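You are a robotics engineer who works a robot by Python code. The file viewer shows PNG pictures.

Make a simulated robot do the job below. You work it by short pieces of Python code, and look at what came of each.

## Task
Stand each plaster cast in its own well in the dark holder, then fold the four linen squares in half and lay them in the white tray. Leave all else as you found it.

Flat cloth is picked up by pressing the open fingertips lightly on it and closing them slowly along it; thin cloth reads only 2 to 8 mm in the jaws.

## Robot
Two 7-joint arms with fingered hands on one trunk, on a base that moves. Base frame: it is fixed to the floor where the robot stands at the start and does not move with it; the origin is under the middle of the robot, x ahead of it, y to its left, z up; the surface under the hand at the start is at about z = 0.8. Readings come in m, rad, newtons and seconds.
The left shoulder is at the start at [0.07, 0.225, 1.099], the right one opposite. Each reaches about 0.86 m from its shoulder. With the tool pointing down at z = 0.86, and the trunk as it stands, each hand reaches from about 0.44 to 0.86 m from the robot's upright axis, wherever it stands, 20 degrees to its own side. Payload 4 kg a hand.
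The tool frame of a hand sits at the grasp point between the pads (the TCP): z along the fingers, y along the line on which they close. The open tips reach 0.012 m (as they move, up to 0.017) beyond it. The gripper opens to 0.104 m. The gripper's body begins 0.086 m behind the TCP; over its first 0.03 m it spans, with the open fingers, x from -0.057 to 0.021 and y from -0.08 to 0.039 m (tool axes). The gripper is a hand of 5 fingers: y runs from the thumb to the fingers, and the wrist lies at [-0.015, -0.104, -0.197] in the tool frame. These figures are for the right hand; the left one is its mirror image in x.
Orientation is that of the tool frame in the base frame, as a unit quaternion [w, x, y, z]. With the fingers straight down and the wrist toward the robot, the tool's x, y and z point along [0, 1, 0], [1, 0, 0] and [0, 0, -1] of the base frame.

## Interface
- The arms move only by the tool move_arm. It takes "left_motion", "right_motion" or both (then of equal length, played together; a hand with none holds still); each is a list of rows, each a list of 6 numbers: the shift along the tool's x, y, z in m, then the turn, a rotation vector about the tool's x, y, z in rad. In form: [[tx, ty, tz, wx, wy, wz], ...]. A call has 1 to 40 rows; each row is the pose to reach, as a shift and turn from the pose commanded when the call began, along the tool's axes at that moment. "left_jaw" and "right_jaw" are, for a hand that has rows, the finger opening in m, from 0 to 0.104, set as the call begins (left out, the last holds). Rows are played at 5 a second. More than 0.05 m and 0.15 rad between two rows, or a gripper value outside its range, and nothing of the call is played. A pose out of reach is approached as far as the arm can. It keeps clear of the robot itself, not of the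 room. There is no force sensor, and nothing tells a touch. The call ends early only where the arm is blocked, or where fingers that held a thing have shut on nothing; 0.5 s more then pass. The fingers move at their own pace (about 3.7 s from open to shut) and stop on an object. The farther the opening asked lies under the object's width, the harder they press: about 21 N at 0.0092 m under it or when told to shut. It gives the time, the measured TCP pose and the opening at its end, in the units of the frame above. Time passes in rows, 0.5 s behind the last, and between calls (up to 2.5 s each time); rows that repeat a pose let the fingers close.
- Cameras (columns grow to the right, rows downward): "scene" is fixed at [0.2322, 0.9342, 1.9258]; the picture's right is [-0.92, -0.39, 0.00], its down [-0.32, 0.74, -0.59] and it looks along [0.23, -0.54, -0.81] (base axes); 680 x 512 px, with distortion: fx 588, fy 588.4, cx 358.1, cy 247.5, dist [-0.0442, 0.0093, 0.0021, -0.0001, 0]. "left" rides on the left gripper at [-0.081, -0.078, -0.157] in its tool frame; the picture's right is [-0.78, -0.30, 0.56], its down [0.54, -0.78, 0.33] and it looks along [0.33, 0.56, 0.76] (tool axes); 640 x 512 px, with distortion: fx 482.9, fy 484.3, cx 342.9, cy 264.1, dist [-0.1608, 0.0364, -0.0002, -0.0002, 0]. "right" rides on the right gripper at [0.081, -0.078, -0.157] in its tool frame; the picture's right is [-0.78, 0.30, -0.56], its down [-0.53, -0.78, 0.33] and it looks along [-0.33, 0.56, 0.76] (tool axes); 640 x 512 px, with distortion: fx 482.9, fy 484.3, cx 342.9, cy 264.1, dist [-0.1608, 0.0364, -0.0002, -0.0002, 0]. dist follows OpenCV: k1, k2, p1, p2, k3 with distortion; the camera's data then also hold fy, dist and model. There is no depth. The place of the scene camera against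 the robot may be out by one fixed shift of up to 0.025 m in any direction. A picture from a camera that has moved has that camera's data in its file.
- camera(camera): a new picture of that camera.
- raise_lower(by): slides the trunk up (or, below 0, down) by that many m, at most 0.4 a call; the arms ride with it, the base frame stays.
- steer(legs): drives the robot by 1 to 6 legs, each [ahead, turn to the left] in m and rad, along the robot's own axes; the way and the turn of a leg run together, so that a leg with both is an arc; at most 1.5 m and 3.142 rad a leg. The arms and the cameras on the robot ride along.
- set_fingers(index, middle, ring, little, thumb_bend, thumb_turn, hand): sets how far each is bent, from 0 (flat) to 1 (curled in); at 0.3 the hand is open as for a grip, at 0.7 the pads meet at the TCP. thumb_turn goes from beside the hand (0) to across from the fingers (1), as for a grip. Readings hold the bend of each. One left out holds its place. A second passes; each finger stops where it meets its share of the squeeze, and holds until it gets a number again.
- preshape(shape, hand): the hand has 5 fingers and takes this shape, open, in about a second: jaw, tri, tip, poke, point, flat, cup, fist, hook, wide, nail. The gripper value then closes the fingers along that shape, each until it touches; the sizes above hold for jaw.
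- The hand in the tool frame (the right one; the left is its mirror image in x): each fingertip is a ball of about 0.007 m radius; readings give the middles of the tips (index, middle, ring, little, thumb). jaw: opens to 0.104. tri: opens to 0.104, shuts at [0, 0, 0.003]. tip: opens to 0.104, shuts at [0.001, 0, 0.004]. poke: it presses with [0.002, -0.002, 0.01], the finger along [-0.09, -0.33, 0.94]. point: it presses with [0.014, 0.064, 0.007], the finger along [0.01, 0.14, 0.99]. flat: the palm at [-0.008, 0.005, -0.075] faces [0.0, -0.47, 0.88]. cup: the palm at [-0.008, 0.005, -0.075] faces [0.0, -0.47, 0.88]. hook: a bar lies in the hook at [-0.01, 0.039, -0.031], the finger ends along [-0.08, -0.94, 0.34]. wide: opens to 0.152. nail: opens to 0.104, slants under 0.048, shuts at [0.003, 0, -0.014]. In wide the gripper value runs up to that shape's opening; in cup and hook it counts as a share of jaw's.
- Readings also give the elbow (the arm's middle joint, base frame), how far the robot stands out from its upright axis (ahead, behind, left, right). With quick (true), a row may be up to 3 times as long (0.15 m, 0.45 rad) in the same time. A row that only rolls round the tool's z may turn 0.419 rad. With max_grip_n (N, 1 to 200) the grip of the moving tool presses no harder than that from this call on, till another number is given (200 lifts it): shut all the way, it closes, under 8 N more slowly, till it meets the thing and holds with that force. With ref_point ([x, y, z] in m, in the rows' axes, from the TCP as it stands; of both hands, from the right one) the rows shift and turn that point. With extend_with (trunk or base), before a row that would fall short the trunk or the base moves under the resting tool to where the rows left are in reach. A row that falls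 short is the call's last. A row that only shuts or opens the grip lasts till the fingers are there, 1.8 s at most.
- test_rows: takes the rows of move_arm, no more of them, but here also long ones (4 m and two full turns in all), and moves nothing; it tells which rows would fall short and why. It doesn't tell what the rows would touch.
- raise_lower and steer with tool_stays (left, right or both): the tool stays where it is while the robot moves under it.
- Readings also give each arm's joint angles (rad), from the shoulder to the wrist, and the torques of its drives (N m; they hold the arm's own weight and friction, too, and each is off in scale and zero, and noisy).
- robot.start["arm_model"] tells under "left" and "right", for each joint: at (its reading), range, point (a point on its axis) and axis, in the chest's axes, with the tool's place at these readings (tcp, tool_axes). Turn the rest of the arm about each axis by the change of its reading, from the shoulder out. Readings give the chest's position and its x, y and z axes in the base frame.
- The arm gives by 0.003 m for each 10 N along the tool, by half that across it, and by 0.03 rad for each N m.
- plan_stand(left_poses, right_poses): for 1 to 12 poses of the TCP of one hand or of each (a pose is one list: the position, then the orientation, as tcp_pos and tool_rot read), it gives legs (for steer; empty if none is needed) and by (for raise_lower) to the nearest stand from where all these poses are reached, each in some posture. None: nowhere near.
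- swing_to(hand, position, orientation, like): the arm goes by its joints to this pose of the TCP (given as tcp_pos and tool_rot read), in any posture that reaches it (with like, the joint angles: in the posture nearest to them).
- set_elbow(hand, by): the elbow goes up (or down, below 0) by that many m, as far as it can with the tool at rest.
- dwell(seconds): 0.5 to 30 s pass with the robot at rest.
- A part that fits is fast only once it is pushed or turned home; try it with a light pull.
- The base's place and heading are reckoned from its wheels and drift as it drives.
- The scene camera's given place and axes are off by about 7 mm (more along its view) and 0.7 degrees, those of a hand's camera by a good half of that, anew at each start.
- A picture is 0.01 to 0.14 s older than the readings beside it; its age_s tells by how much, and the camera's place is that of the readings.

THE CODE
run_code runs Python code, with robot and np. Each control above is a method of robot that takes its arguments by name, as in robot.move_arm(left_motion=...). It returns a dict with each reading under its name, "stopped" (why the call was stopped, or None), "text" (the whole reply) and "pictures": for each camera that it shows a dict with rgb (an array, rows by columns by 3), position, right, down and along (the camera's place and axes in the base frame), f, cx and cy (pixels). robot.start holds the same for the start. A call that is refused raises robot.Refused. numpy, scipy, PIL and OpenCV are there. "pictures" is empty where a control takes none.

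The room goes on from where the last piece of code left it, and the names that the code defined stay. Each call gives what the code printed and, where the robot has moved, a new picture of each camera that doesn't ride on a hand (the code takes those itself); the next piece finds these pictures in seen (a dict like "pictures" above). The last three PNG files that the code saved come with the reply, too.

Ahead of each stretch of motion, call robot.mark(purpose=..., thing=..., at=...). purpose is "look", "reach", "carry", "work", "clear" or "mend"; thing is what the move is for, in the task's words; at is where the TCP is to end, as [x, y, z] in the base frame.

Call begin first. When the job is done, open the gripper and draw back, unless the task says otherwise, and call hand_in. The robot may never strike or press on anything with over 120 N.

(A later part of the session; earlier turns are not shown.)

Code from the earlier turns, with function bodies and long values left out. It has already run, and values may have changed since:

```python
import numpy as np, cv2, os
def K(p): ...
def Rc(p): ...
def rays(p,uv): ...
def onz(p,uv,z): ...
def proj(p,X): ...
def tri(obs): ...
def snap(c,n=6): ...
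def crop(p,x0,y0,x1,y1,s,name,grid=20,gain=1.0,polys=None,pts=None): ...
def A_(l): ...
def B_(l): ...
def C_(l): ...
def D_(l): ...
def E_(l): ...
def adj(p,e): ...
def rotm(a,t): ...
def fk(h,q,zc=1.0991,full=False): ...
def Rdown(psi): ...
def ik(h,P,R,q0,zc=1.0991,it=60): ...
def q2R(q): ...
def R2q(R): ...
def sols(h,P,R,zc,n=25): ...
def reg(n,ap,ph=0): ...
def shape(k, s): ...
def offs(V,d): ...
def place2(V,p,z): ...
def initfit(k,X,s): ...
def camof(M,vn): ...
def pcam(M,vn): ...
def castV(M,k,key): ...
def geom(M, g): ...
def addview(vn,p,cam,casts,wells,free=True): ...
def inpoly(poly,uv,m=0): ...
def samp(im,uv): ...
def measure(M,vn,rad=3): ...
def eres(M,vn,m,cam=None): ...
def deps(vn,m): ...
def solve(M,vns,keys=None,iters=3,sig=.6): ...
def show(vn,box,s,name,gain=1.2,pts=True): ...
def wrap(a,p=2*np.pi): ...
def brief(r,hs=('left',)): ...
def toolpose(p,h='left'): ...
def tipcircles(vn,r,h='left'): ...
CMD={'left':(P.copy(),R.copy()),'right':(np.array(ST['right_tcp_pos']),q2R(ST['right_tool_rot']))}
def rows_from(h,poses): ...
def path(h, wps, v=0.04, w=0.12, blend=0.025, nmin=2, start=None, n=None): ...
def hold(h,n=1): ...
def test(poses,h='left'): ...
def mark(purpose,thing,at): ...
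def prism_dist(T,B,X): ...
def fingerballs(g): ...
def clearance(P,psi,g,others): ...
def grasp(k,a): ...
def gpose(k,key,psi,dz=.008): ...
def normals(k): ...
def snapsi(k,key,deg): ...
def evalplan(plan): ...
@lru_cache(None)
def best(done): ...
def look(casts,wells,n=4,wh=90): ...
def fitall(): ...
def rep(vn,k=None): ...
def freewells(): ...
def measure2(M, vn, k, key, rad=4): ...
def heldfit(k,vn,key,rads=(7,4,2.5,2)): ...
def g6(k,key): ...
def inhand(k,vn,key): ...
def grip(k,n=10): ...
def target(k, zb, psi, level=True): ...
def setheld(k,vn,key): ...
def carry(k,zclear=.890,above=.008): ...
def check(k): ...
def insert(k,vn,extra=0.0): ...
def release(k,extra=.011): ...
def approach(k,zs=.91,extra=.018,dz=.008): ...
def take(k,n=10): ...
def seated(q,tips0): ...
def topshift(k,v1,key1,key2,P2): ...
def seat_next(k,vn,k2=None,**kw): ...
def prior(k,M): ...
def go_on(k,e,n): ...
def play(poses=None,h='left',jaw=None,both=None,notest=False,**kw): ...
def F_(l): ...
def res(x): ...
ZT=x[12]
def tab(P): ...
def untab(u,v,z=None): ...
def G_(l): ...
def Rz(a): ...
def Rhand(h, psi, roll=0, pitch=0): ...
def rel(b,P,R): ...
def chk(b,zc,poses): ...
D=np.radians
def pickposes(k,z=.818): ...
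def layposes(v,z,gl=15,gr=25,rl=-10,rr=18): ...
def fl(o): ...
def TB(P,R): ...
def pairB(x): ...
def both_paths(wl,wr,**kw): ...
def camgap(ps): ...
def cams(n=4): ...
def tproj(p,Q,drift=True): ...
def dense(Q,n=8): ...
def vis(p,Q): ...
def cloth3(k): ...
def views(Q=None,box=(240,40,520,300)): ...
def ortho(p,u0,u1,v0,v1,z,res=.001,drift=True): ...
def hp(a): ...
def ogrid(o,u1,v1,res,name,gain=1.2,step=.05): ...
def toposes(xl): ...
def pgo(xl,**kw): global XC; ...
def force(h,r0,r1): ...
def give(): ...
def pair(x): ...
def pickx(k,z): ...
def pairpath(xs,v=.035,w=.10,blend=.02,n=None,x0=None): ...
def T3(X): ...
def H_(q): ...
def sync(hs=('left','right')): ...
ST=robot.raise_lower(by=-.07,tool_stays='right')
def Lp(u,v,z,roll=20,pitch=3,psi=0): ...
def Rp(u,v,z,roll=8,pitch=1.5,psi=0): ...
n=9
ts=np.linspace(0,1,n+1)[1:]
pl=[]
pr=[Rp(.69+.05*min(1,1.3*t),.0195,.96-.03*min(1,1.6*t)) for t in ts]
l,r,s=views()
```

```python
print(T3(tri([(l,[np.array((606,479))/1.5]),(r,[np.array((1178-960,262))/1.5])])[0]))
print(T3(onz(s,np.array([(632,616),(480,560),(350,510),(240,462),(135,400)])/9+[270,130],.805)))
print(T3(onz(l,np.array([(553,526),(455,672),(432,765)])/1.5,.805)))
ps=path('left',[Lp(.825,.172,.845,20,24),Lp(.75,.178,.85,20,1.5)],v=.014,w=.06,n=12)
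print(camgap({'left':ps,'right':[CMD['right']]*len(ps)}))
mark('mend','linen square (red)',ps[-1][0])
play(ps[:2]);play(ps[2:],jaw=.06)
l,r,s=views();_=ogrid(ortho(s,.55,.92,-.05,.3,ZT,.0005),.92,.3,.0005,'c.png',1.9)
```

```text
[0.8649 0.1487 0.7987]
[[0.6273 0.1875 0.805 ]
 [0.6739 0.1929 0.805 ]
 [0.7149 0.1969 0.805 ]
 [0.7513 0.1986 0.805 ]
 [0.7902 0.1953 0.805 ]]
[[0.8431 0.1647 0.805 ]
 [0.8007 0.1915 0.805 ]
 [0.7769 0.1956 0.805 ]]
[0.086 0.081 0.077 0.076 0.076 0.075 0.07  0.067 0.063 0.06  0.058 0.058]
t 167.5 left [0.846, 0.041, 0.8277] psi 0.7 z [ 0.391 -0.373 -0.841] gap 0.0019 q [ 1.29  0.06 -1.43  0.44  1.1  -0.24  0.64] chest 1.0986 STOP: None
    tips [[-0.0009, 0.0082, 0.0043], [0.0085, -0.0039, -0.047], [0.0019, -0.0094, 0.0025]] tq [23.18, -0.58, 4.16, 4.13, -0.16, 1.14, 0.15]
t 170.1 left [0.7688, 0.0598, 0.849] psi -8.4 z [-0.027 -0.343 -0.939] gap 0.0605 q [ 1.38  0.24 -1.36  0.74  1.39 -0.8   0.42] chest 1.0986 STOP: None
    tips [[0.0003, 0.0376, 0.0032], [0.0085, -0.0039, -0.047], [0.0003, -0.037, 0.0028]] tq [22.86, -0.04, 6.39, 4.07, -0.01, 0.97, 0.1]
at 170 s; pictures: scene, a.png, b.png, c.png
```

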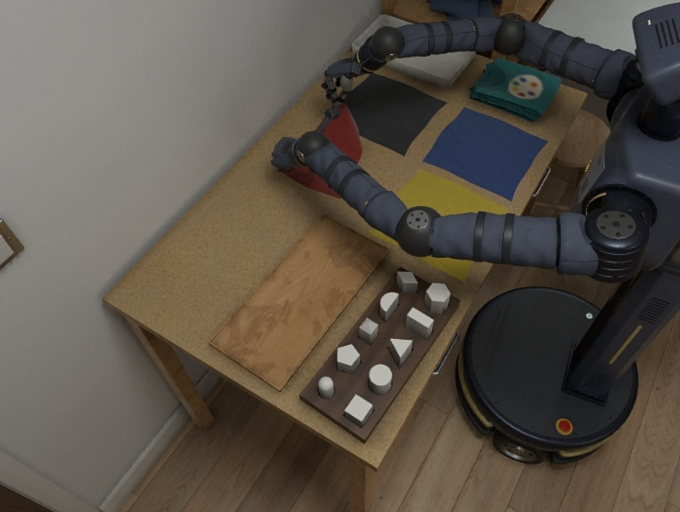

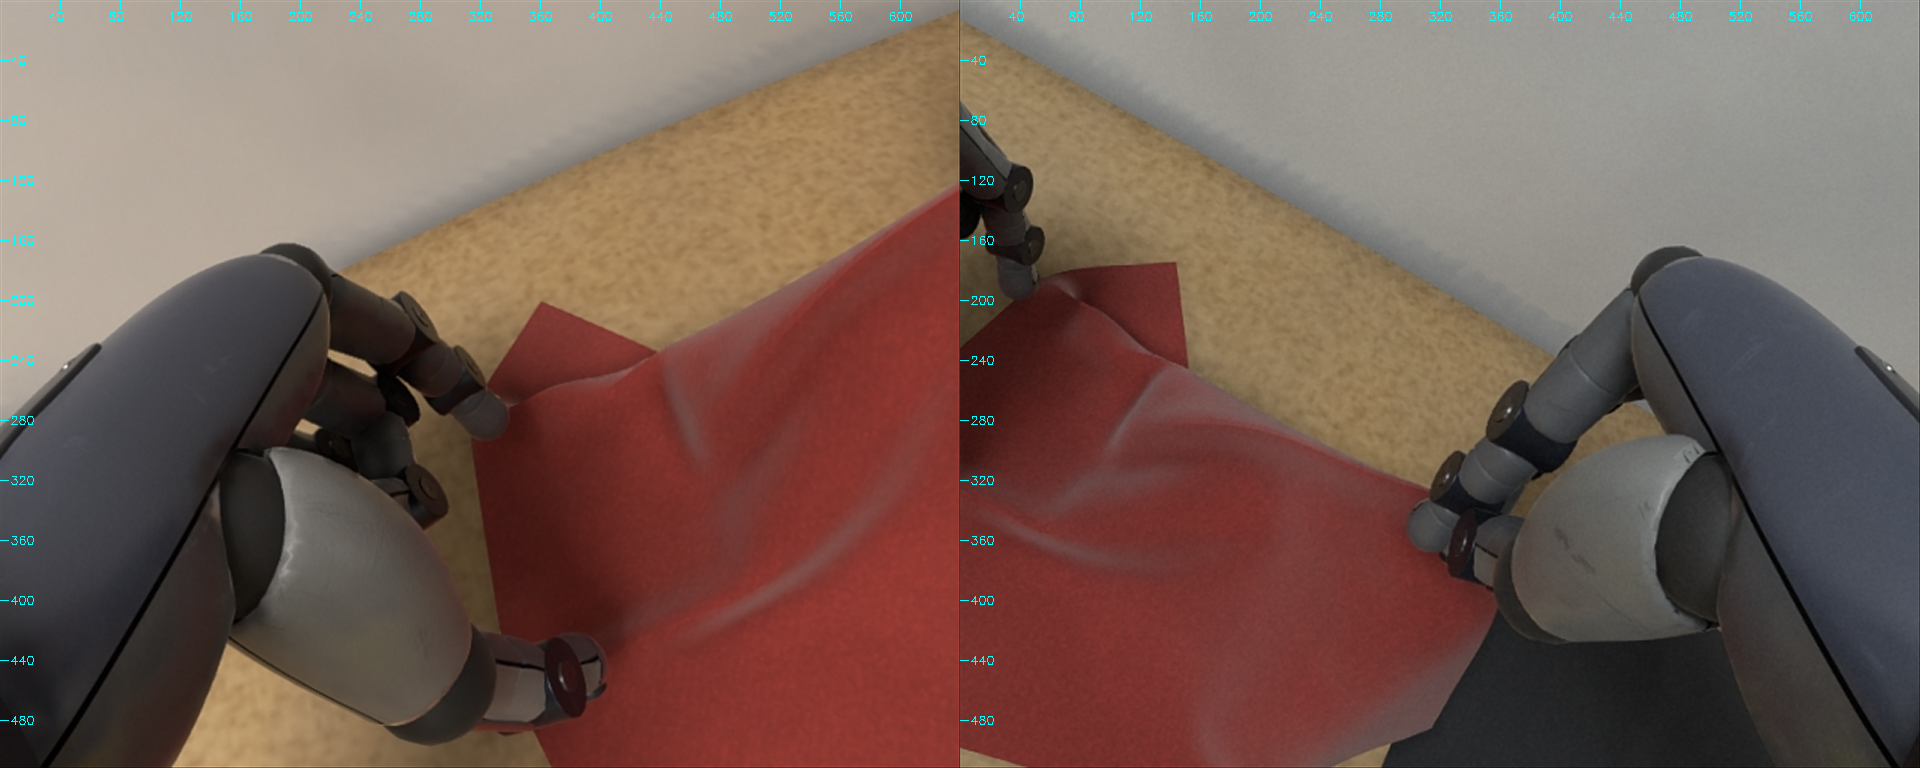

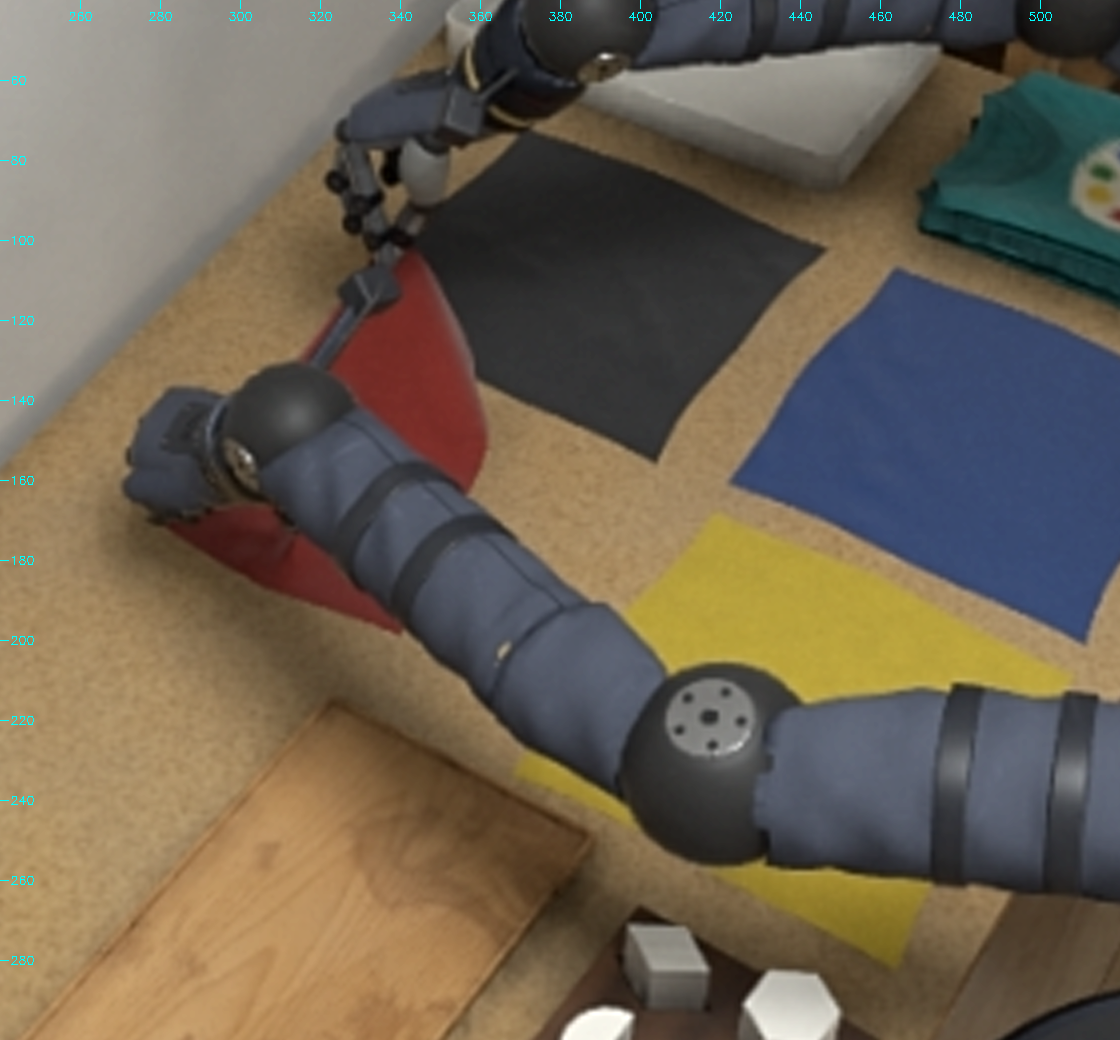

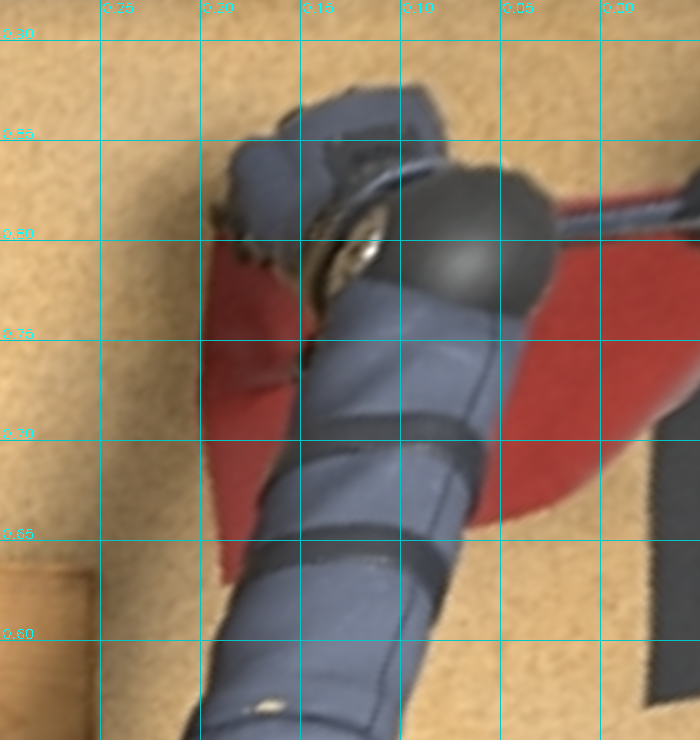

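```python
pz=Lp(.750,.175,.810,20,0)
mark('mend','linen square (red)',pz[0])
play(path('left',[Lp(.750,.175,.816,20,0)],v=.014)+[pz]);give()
play([pz]*2,jaw=.016,max_grip_n=7);give()
l,r,s=views();crop(l,260,240,480,460,4,'c.png',gain=2.4)
```

```text
t 171.5 left [0.7684, 0.0566, 0.8115] psi -8.9 z [-0.05  -0.338 -0.94 ] gap 0.0605 q [ 1.32  0.18 -1.33  0.62  1.41 -0.78  0.32] chest 1.0987 STOP: None
    tips [[0.0003, 0.0376, 0.0032], [0.0085, -0.0039, -0.047], [-0.0015, -0.038, 0.0031]] tq [19.87, -1.09, 3.59, 3.82, -0.11, 0.46, 0.02]
left give mm [ 0.3558 -0.2602  1.5   ] tip z [0.8085 0.8527 0.809 ]
right give mm [ 0.4928 -0.0795  0.5   ] tip z [0.9281 0.9272 0.9294]
t 173.9 left [0.7684, 0.0555, 0.8123] psi -9.0 z [-0.053 -0.335 -0.941] gap 0.015 q [ 1.33  0.18 -1.33  0.63  1.41 -0.78  0.34] chest 1.0986 STOP: stopped in row 2 (left hand): the held thing left the tool; the commanded pose is now the measured one
    tips [[-0.0008, 0.0135, 0.0039], [0.0085, -0.0039, -0.047], [-0.0004, -0.0157, 0.0032]] tq [21.37, 0.59, 4.73, 3.71, -0.28, 0.76, 0.1]
t: 173.9
left_tcp_pos: [0.7684, 0.0555, 0.8123]
left_tool_rot: [0.112, 0.749, 0.64, -0.131]
left_finger_gap: 0.015
left_shape: tip
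left_bend: [0.64, 0.93, 0.95, 0.96, 0.65, 1.0]
left_fingertips: [[-0.0008, 0.0135, 0.0039], [0.0085, -0.0039, -0.047], [0.0252, -0.0074, -0.0563], [0.036, -0.0078, -0.0622], [-0.0004, -0.0157, 0.0032]]
left_joint angles: [1.326, 0.18, -1.332, 0.63, 1.408, -0.778, 0.337]
left_joint torques: [21.37, 0.59, 4.73, 3.71, -0.28, 0.76, 0.1]
left_elbow: [0.39, 0.265, 1.024]
right_tcp_pos: [0.735, -0.0957, 0.93]
right_tool_rot: [-0.033, 0.758, 0.649, 0.063]
right_finger_gap:
Traceback (most recent call last):
  File "code69", line 5, in <module>
    play([pz]*2,jaw=.016,max_grip_n=7);give()
    ~~~~^^^^^^^^^^^^^^^^^^^^^^^^^^^^^^
  File "code34", line 7, in play
    return _play(poses,h,jaw,both,**kw)
  File "code15", line 31, in play
    if r['stopped']:print(r['text'][:600]);raise RuntimeError('stopped')
                                           ^^^^^^^^^^^^^^^^^^^^^^^^^^^^^
RuntimeError: stopped
at 174 s; pictures: scene
```

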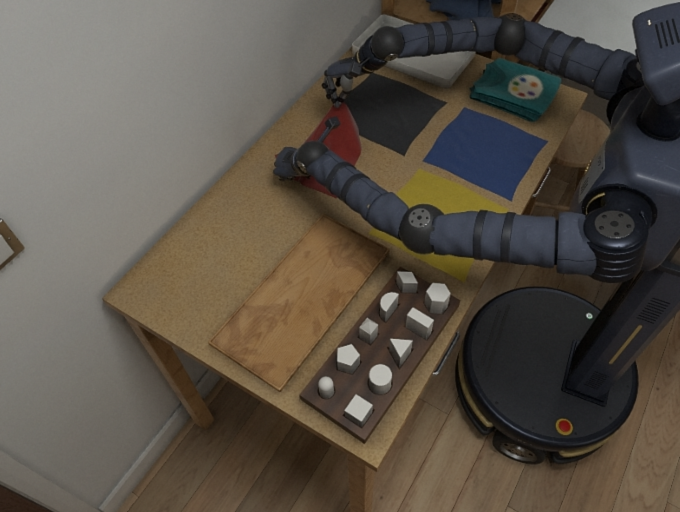

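```python
CMD['right']=(np.array(ST['right_tcp_pos']),CMD['right'][1])
l,r,s=views();crop(l,260,240,480,460,4,'c.png',gain=2.4)
```

```text
at 174 s; pictures: a.png, b.png, c.png
```

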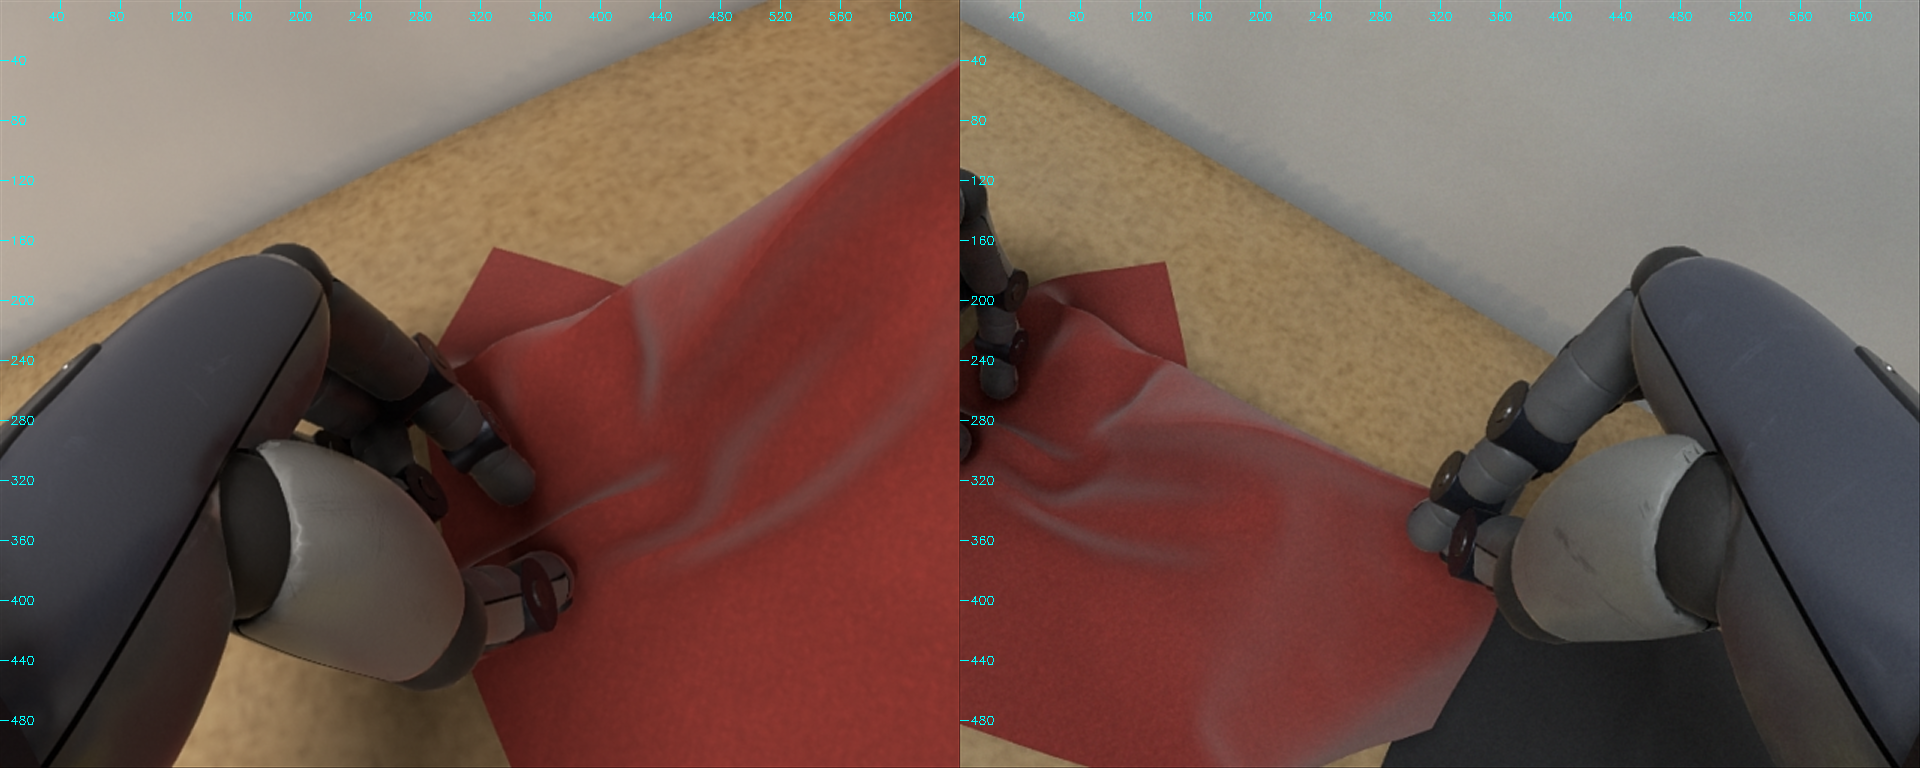

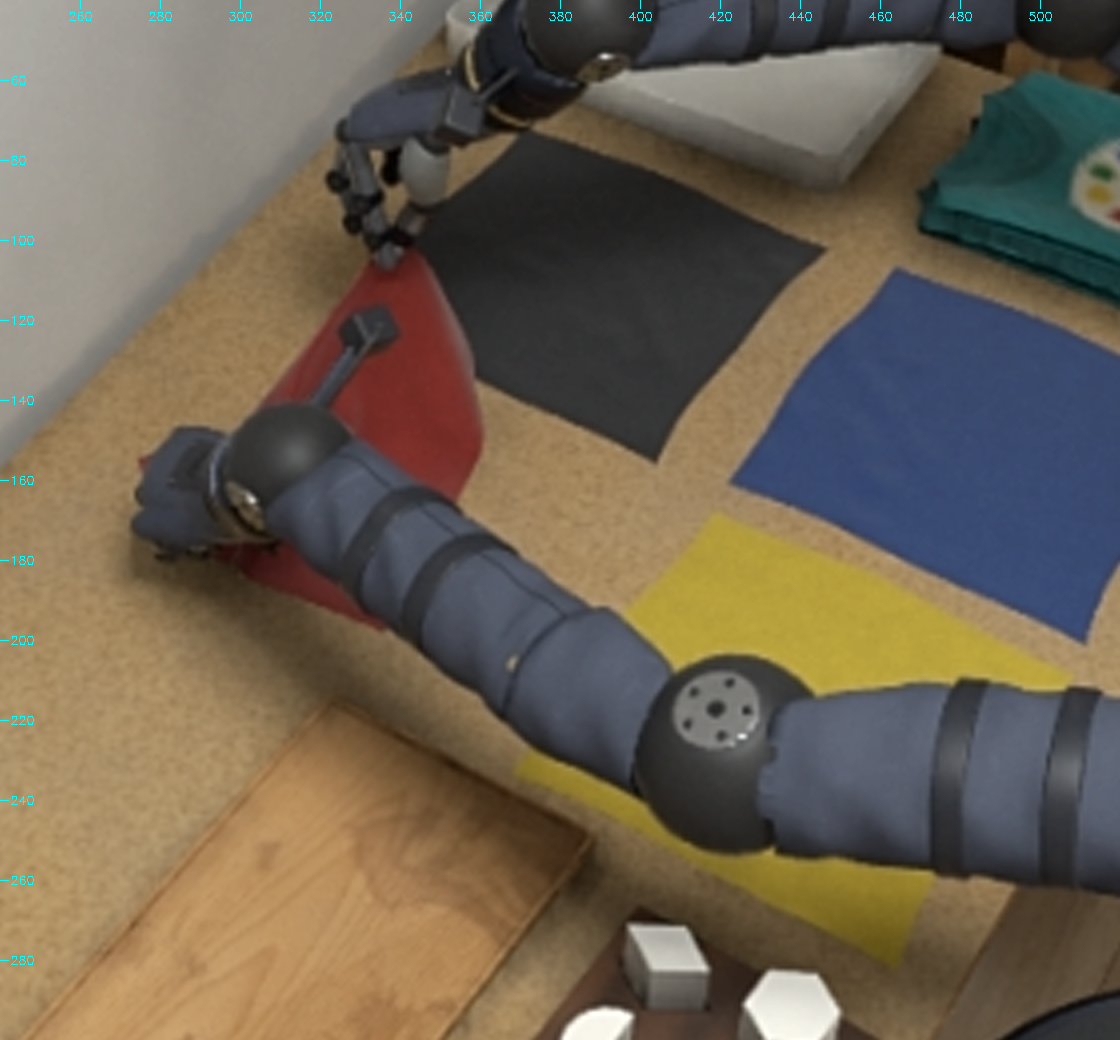

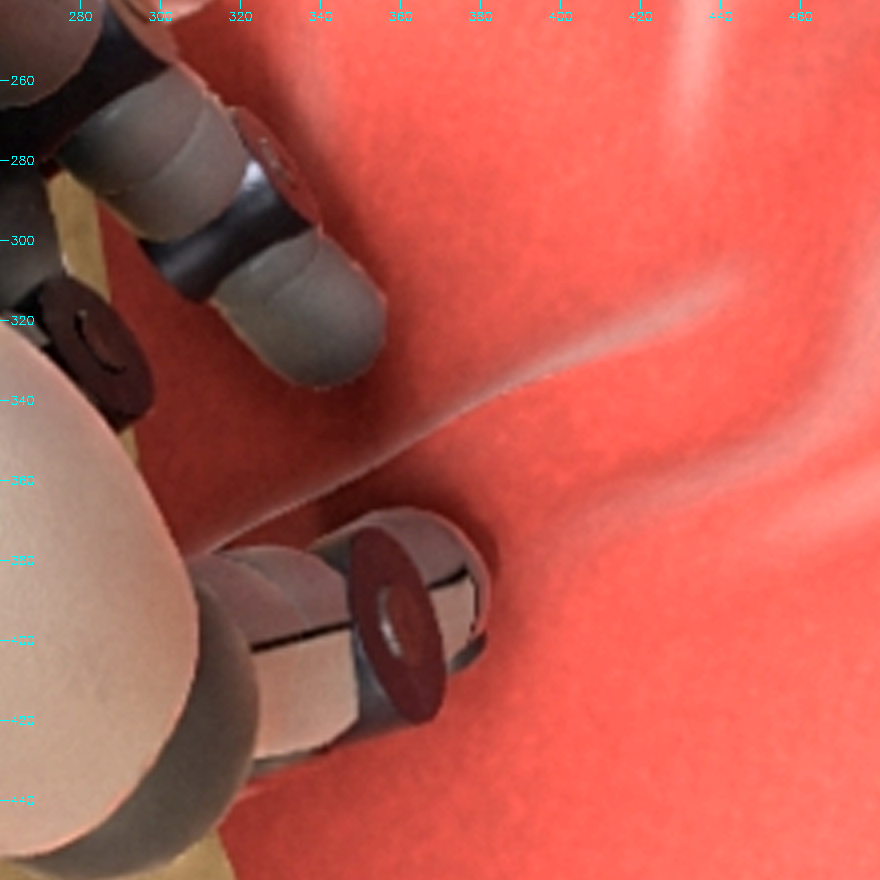

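```python
l,r,s=views()
brief(ST,('left','right'));give()
```

```text
t 173.9 left [0.7684, 0.0555, 0.8123] psi -9.0 z [-0.053 -0.335 -0.941] gap 0.015 q [ 1.33  0.18 -1.33  0.63  1.41 -0.78  0.34] chest 1.0986 STOP: stopped in row 2 (left hand): the held thing left the tool; the commanded pose is now the measured one
    tips [[-0.0008, 0.0135, 0.0039], [0.0085, -0.0039, -0.047], [-0.0004, -0.0157, 0.0032]] tq [21.37, 0.59, 4.73, 3.71, -0.28, 0.76, 0.1]
t 173.9 right [0.735, -0.0957, 0.93] psi -9.0 z [ 0.053  0.132 -0.99 ] gap 0.0 q [ 1.5   0.35 -1.37  1.15 -2.19  1.21 -2.1 ] chest 1.0986 STOP: stopped in row 2 (left hand): the held thing left the tool; the commanded pose is now the measured one
    tips [[0.004, -0.0016, 0.0029], [-0.0092, 0.0139, 0.0025], [-0.0054, -0.0002, 0.0004]] tq [19.98, -0.79, 6.9, 0.28, -0.53, -0.59, -0.04]
left give mm [0. 0. 0.] tip z [0.8089 0.8536 0.8094]
right give mm [0. 0. 0.] tip z [0.9276 0.9267 0.9289]
at 174 s; pictures: a.png, b.png
```

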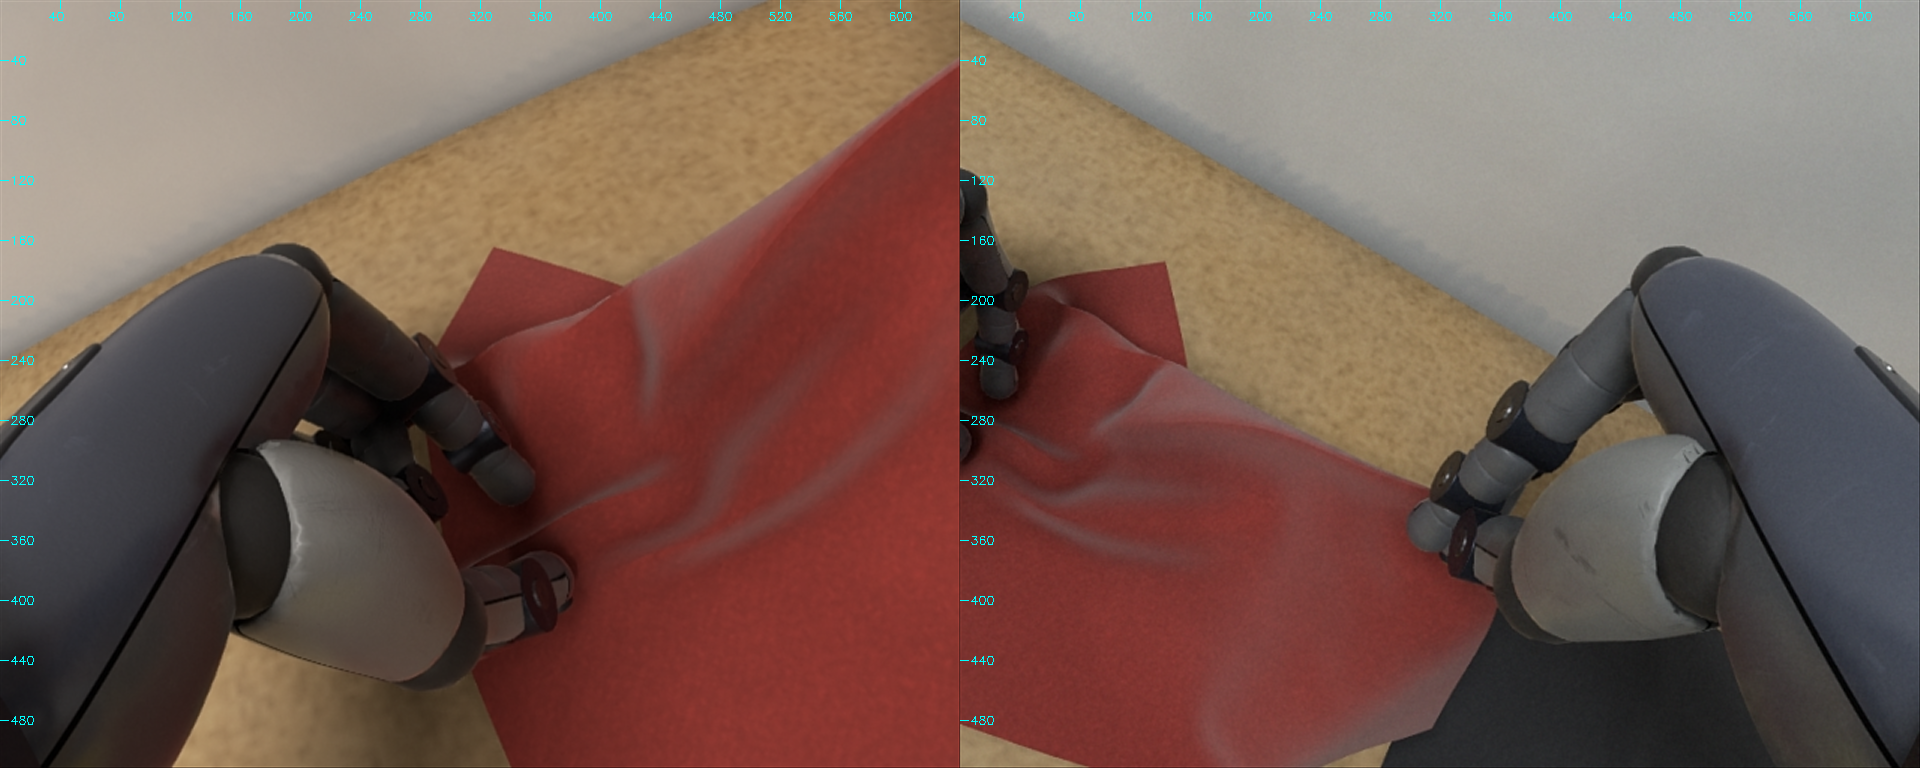

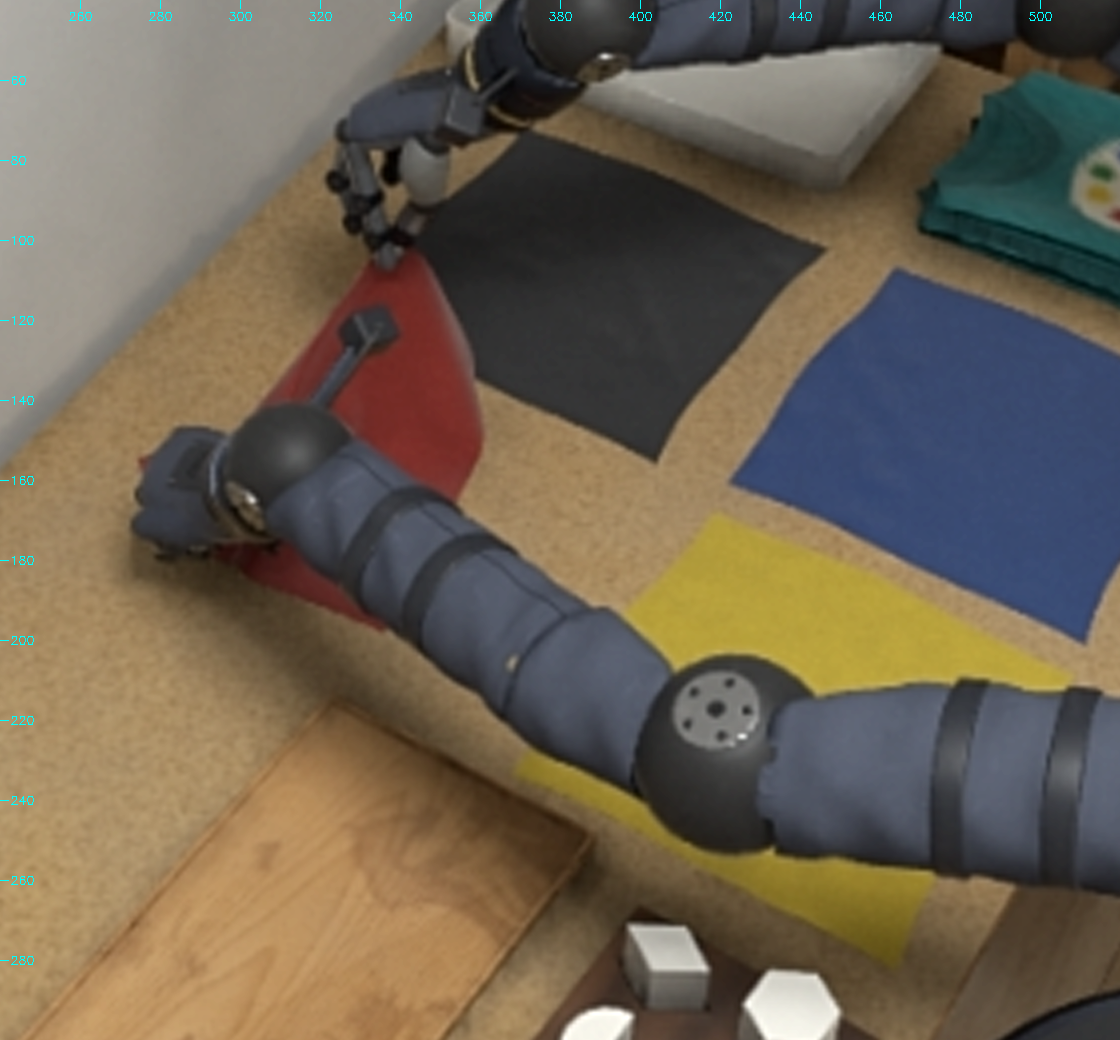

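```python
P=Lp(.750,.175,.810,20,0)
mark('mend','red linen square',P[0])
try:
    play([P]*5,'left',jaw=0,max_grip_n=8)
except RuntimeError as e:print(e)
give()
l,r,s=cams()
crop(l,240,260,440,460,5,'a.png',gain=1.5)
```

```text
t 175.4 left [0.7675, 0.0574, 0.8128] psi -8.9 z [-0.053 -0.338 -0.94 ] gap 0.0 q [ 1.32  0.18 -1.33  0.63  1.41 -0.78  0.33] chest 1.0986 STOP: None
    tips [[-0.0008, 0.0047, 0.0036], [0.0086, -0.0037, -0.0498], [-0.001, -0.0101, 0.0049]] tq [19.24, 1.12, 3.56, 2.33, -0.86, 0.79, -0.03]
left give mm [-0.5442  0.5398  2.8   ] tip z [0.8097 0.8566 0.8085]
right give mm [-0.8  0.4  0.7] tip z [0.9283 0.9274 0.9295]
at 175 s; pictures: scene, a.png
```

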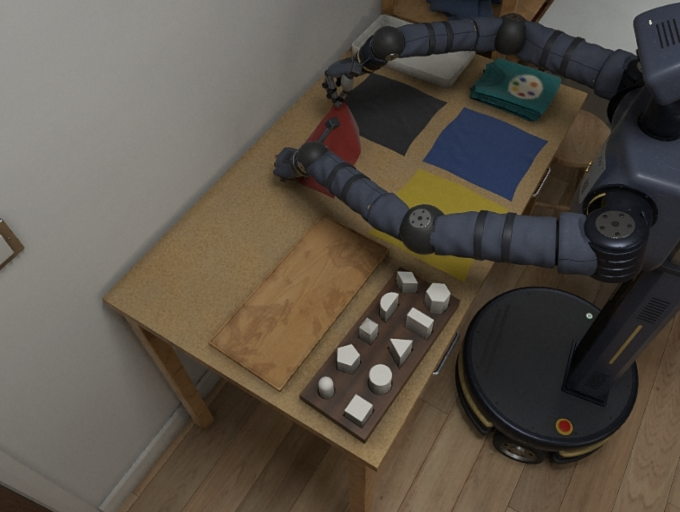

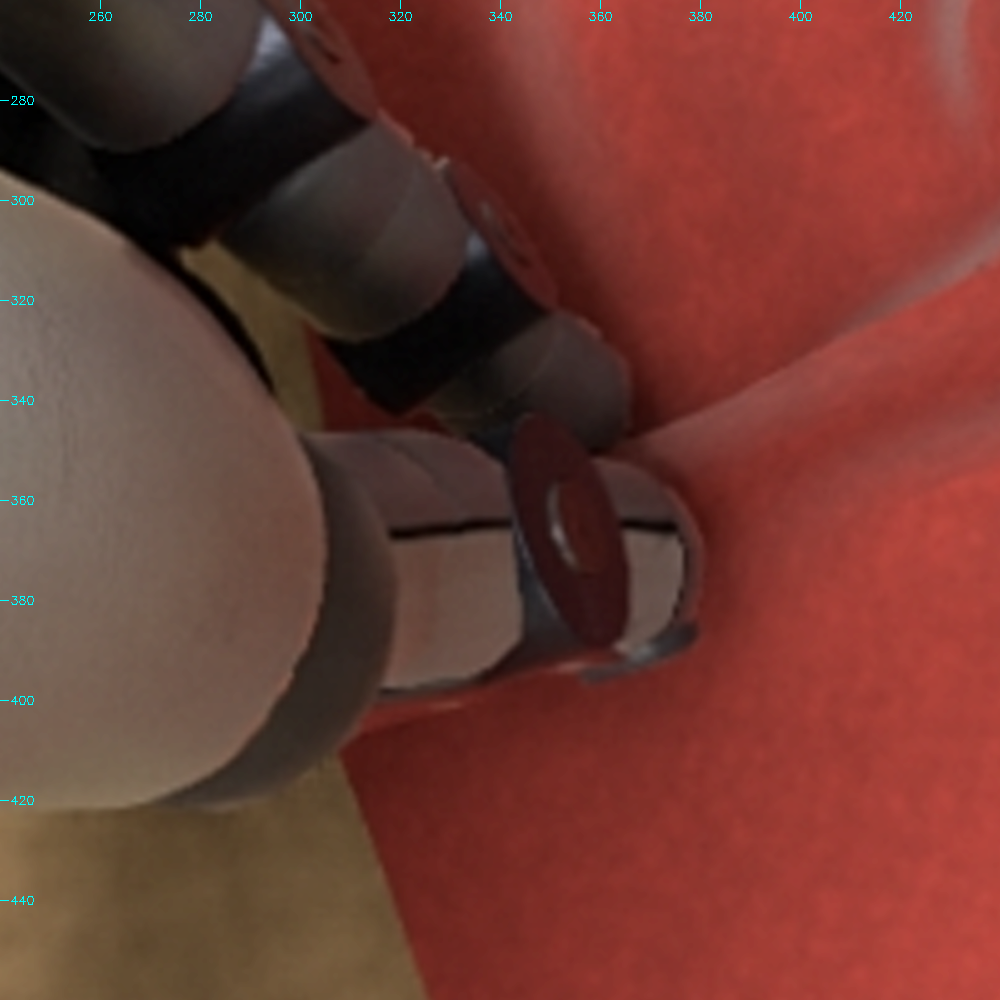

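```python
P=Lp(.748,.181,.842,20,0)
mark('mend','red linen square',P[0])
try:
    play(path('left',[P],v=.012),'left')
except RuntimeError as e:print(e)
l,r,s=views()
```

```text
t 176.8 left [0.7668, 0.0634, 0.8418] psi -8.9 z [-0.05  -0.341 -0.939] gap 0.0 q [ 1.36  0.23 -1.32  0.71  1.39 -0.83  0.38] chest 1.0986 STOP: None
    tips [[-0.0019, 0.0057, 0.0049], [0.0084, -0.0036, -0.0554], [-0.0017, -0.0075, 0.0047]] tq [22.6, -0.27, 5.73, 4.05, -0.01, 0.84, 0.13]
at 177 s; pictures: scene, a.png, b.png
```

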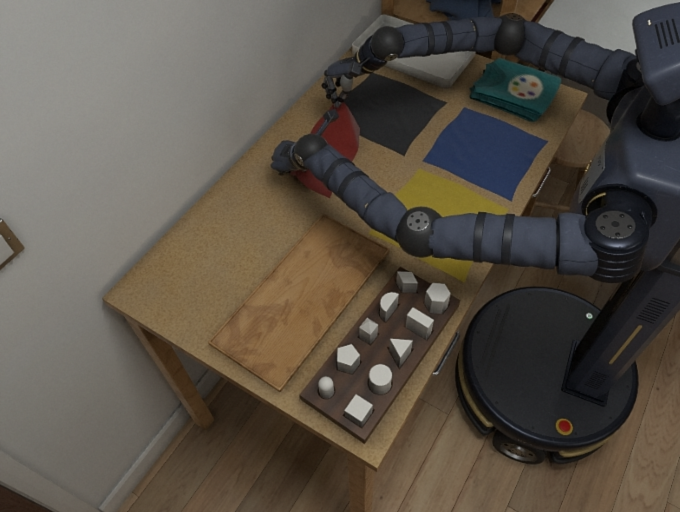

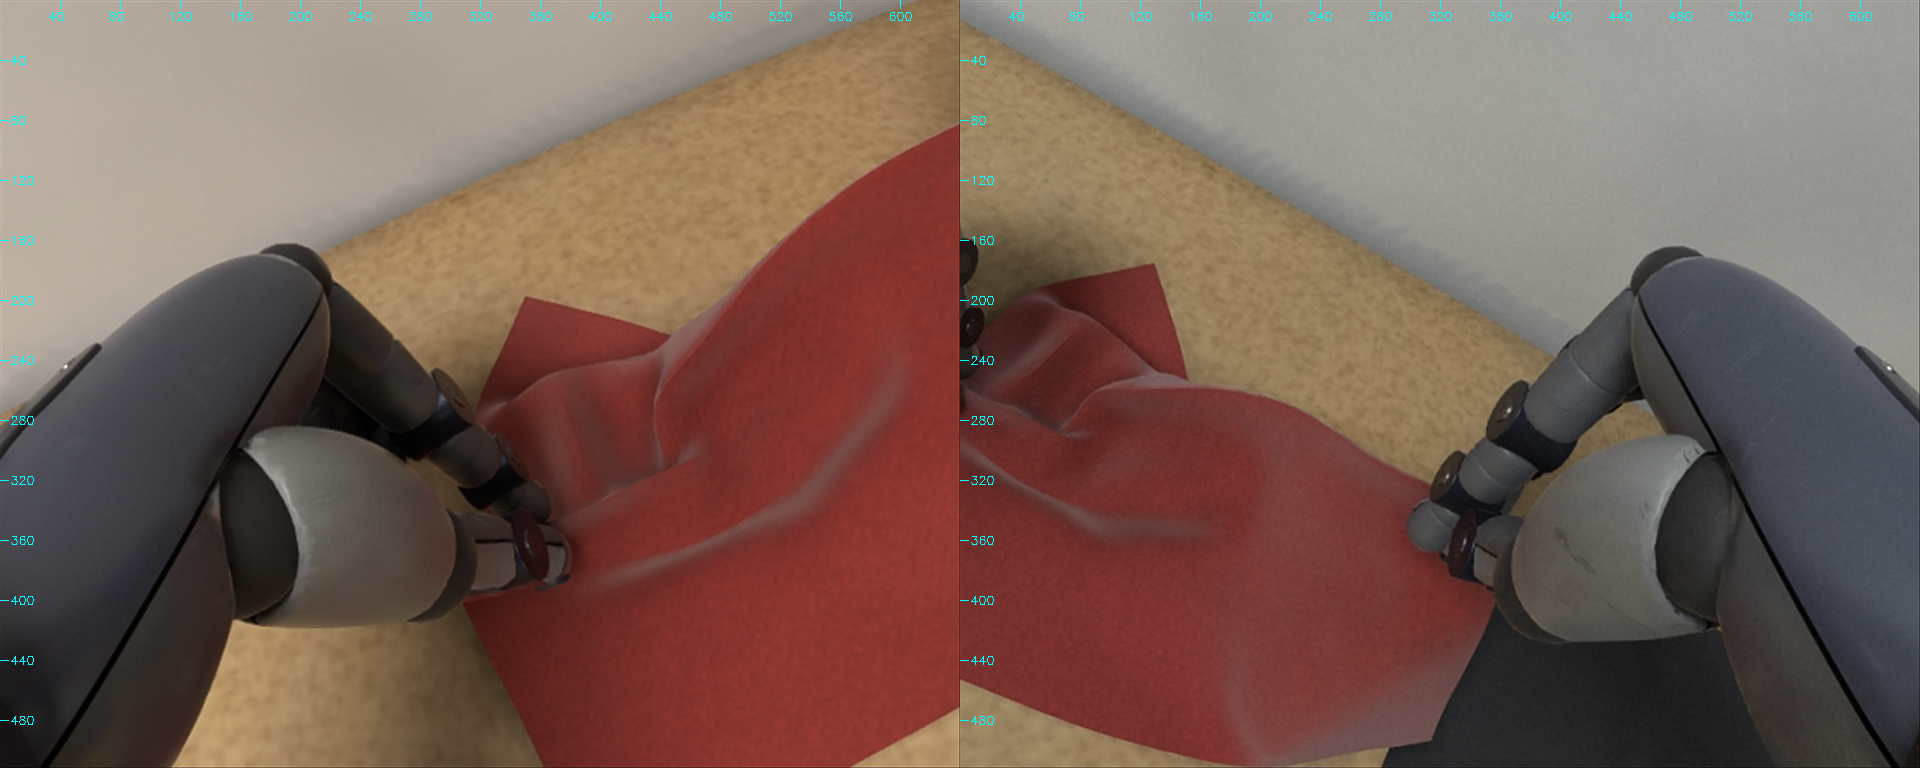

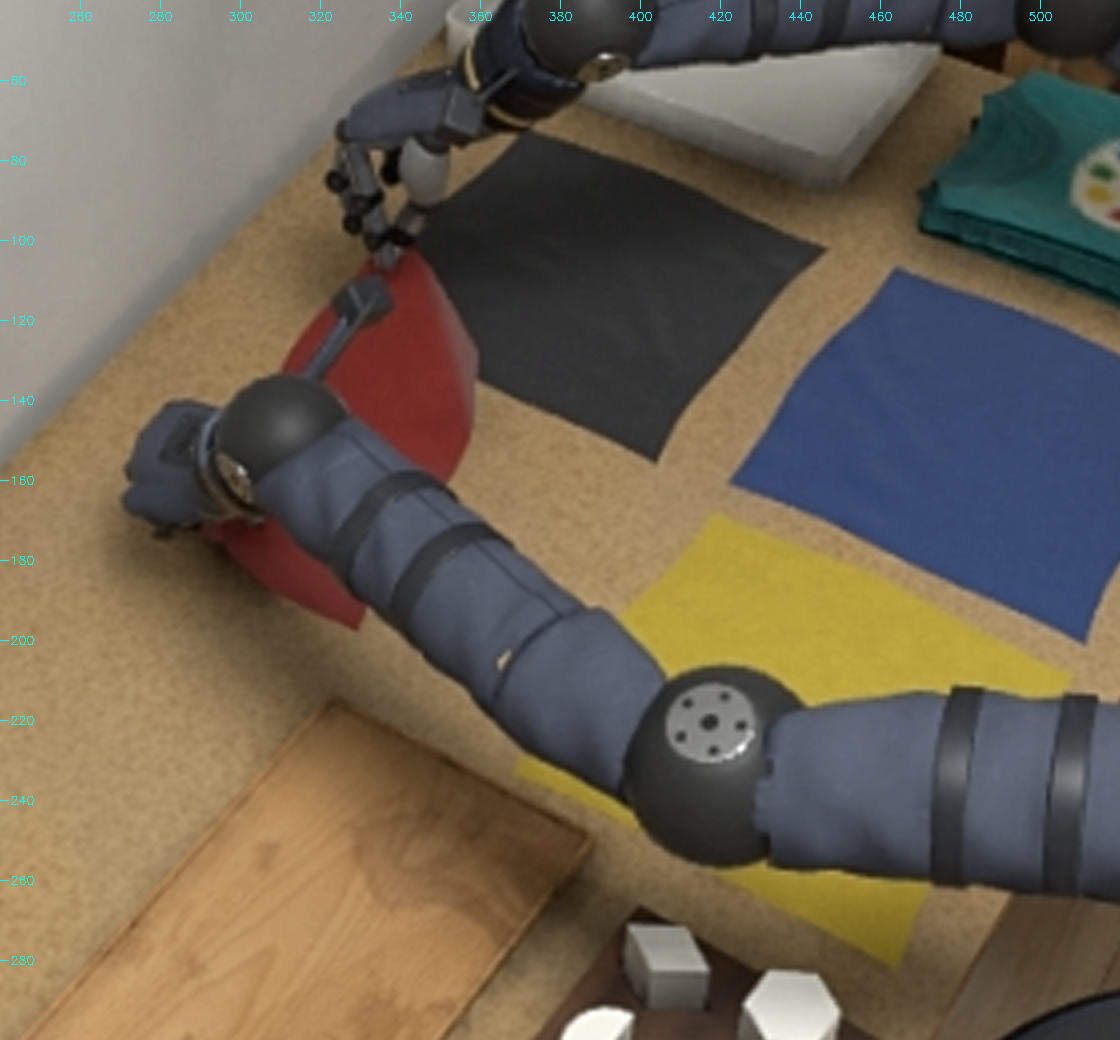

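```python
wl=[Lp(.74,.204,.89,20,0),Lp(.72,.215,.965,20,0)]
wr=[Rp(.735,.018,.94),Rp(.72,.019,.965,8,0)]
bp={'left':path('left',wl,v=.02,n=9),'right':path('right',wr,v=.02,n=9)}
print([round(np.linalg.norm(a[0]-b[0]),3) for a,b in zip(bp['left'],bp['right'])],camgap(bp))
mark('work','red linen square',wl[-1][0])
try:
    play(both=bp)
except RuntimeError as e:print(e)
XC=np.array([.72,.117,.965,0,.098,0,0,20,8,0.])
l,r,s=views()
```

```text
[np.float64(0.185), np.float64(0.187), np.float64(0.19), np.float64(0.192), np.float64(0.193), np.float64(0.193), np.float64(0.194), np.float64(0.195), np.float64(0.196)] [0.064 0.064 0.064 0.064 0.063 0.063 0.064 0.066 0.067]
t 179.8 left [0.7444, 0.1017, 0.9643] psi -8.8 z [-0.051 -0.342 -0.938] gap 0.0 q [ 1.52  0.41 -1.28  0.97  1.41 -1.04  0.49] chest 1.0992 STOP: None
    tips [[-0.0019, 0.0057, 0.0049], [0.0084, -0.0036, -0.0554], [-0.0017, -0.0075, 0.0047]] tq [21.77, -0.6, 6.92, 3.54, -0.14, 0.98, 0.14]
t 179.8 right [0.7136, -0.0931, 0.9653] psi -8.6 z [ 0.026  0.138 -0.99 ] gap 0.0 q [ 1.56  0.38 -1.35  1.23 -2.14  1.3  -2.1 ] chest 1.0992 STOP: None
    tips [[0.004, -0.0016, 0.0029], [-0.0092, 0.0139, 0.0025], [-0.0054, -0.0002, 0.0004]] tq [19.67, 0.01, 7.21, -0.06, -0.59, -0.57, -0.03]
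at 180 s; pictures: scene, a.png, b.png
```

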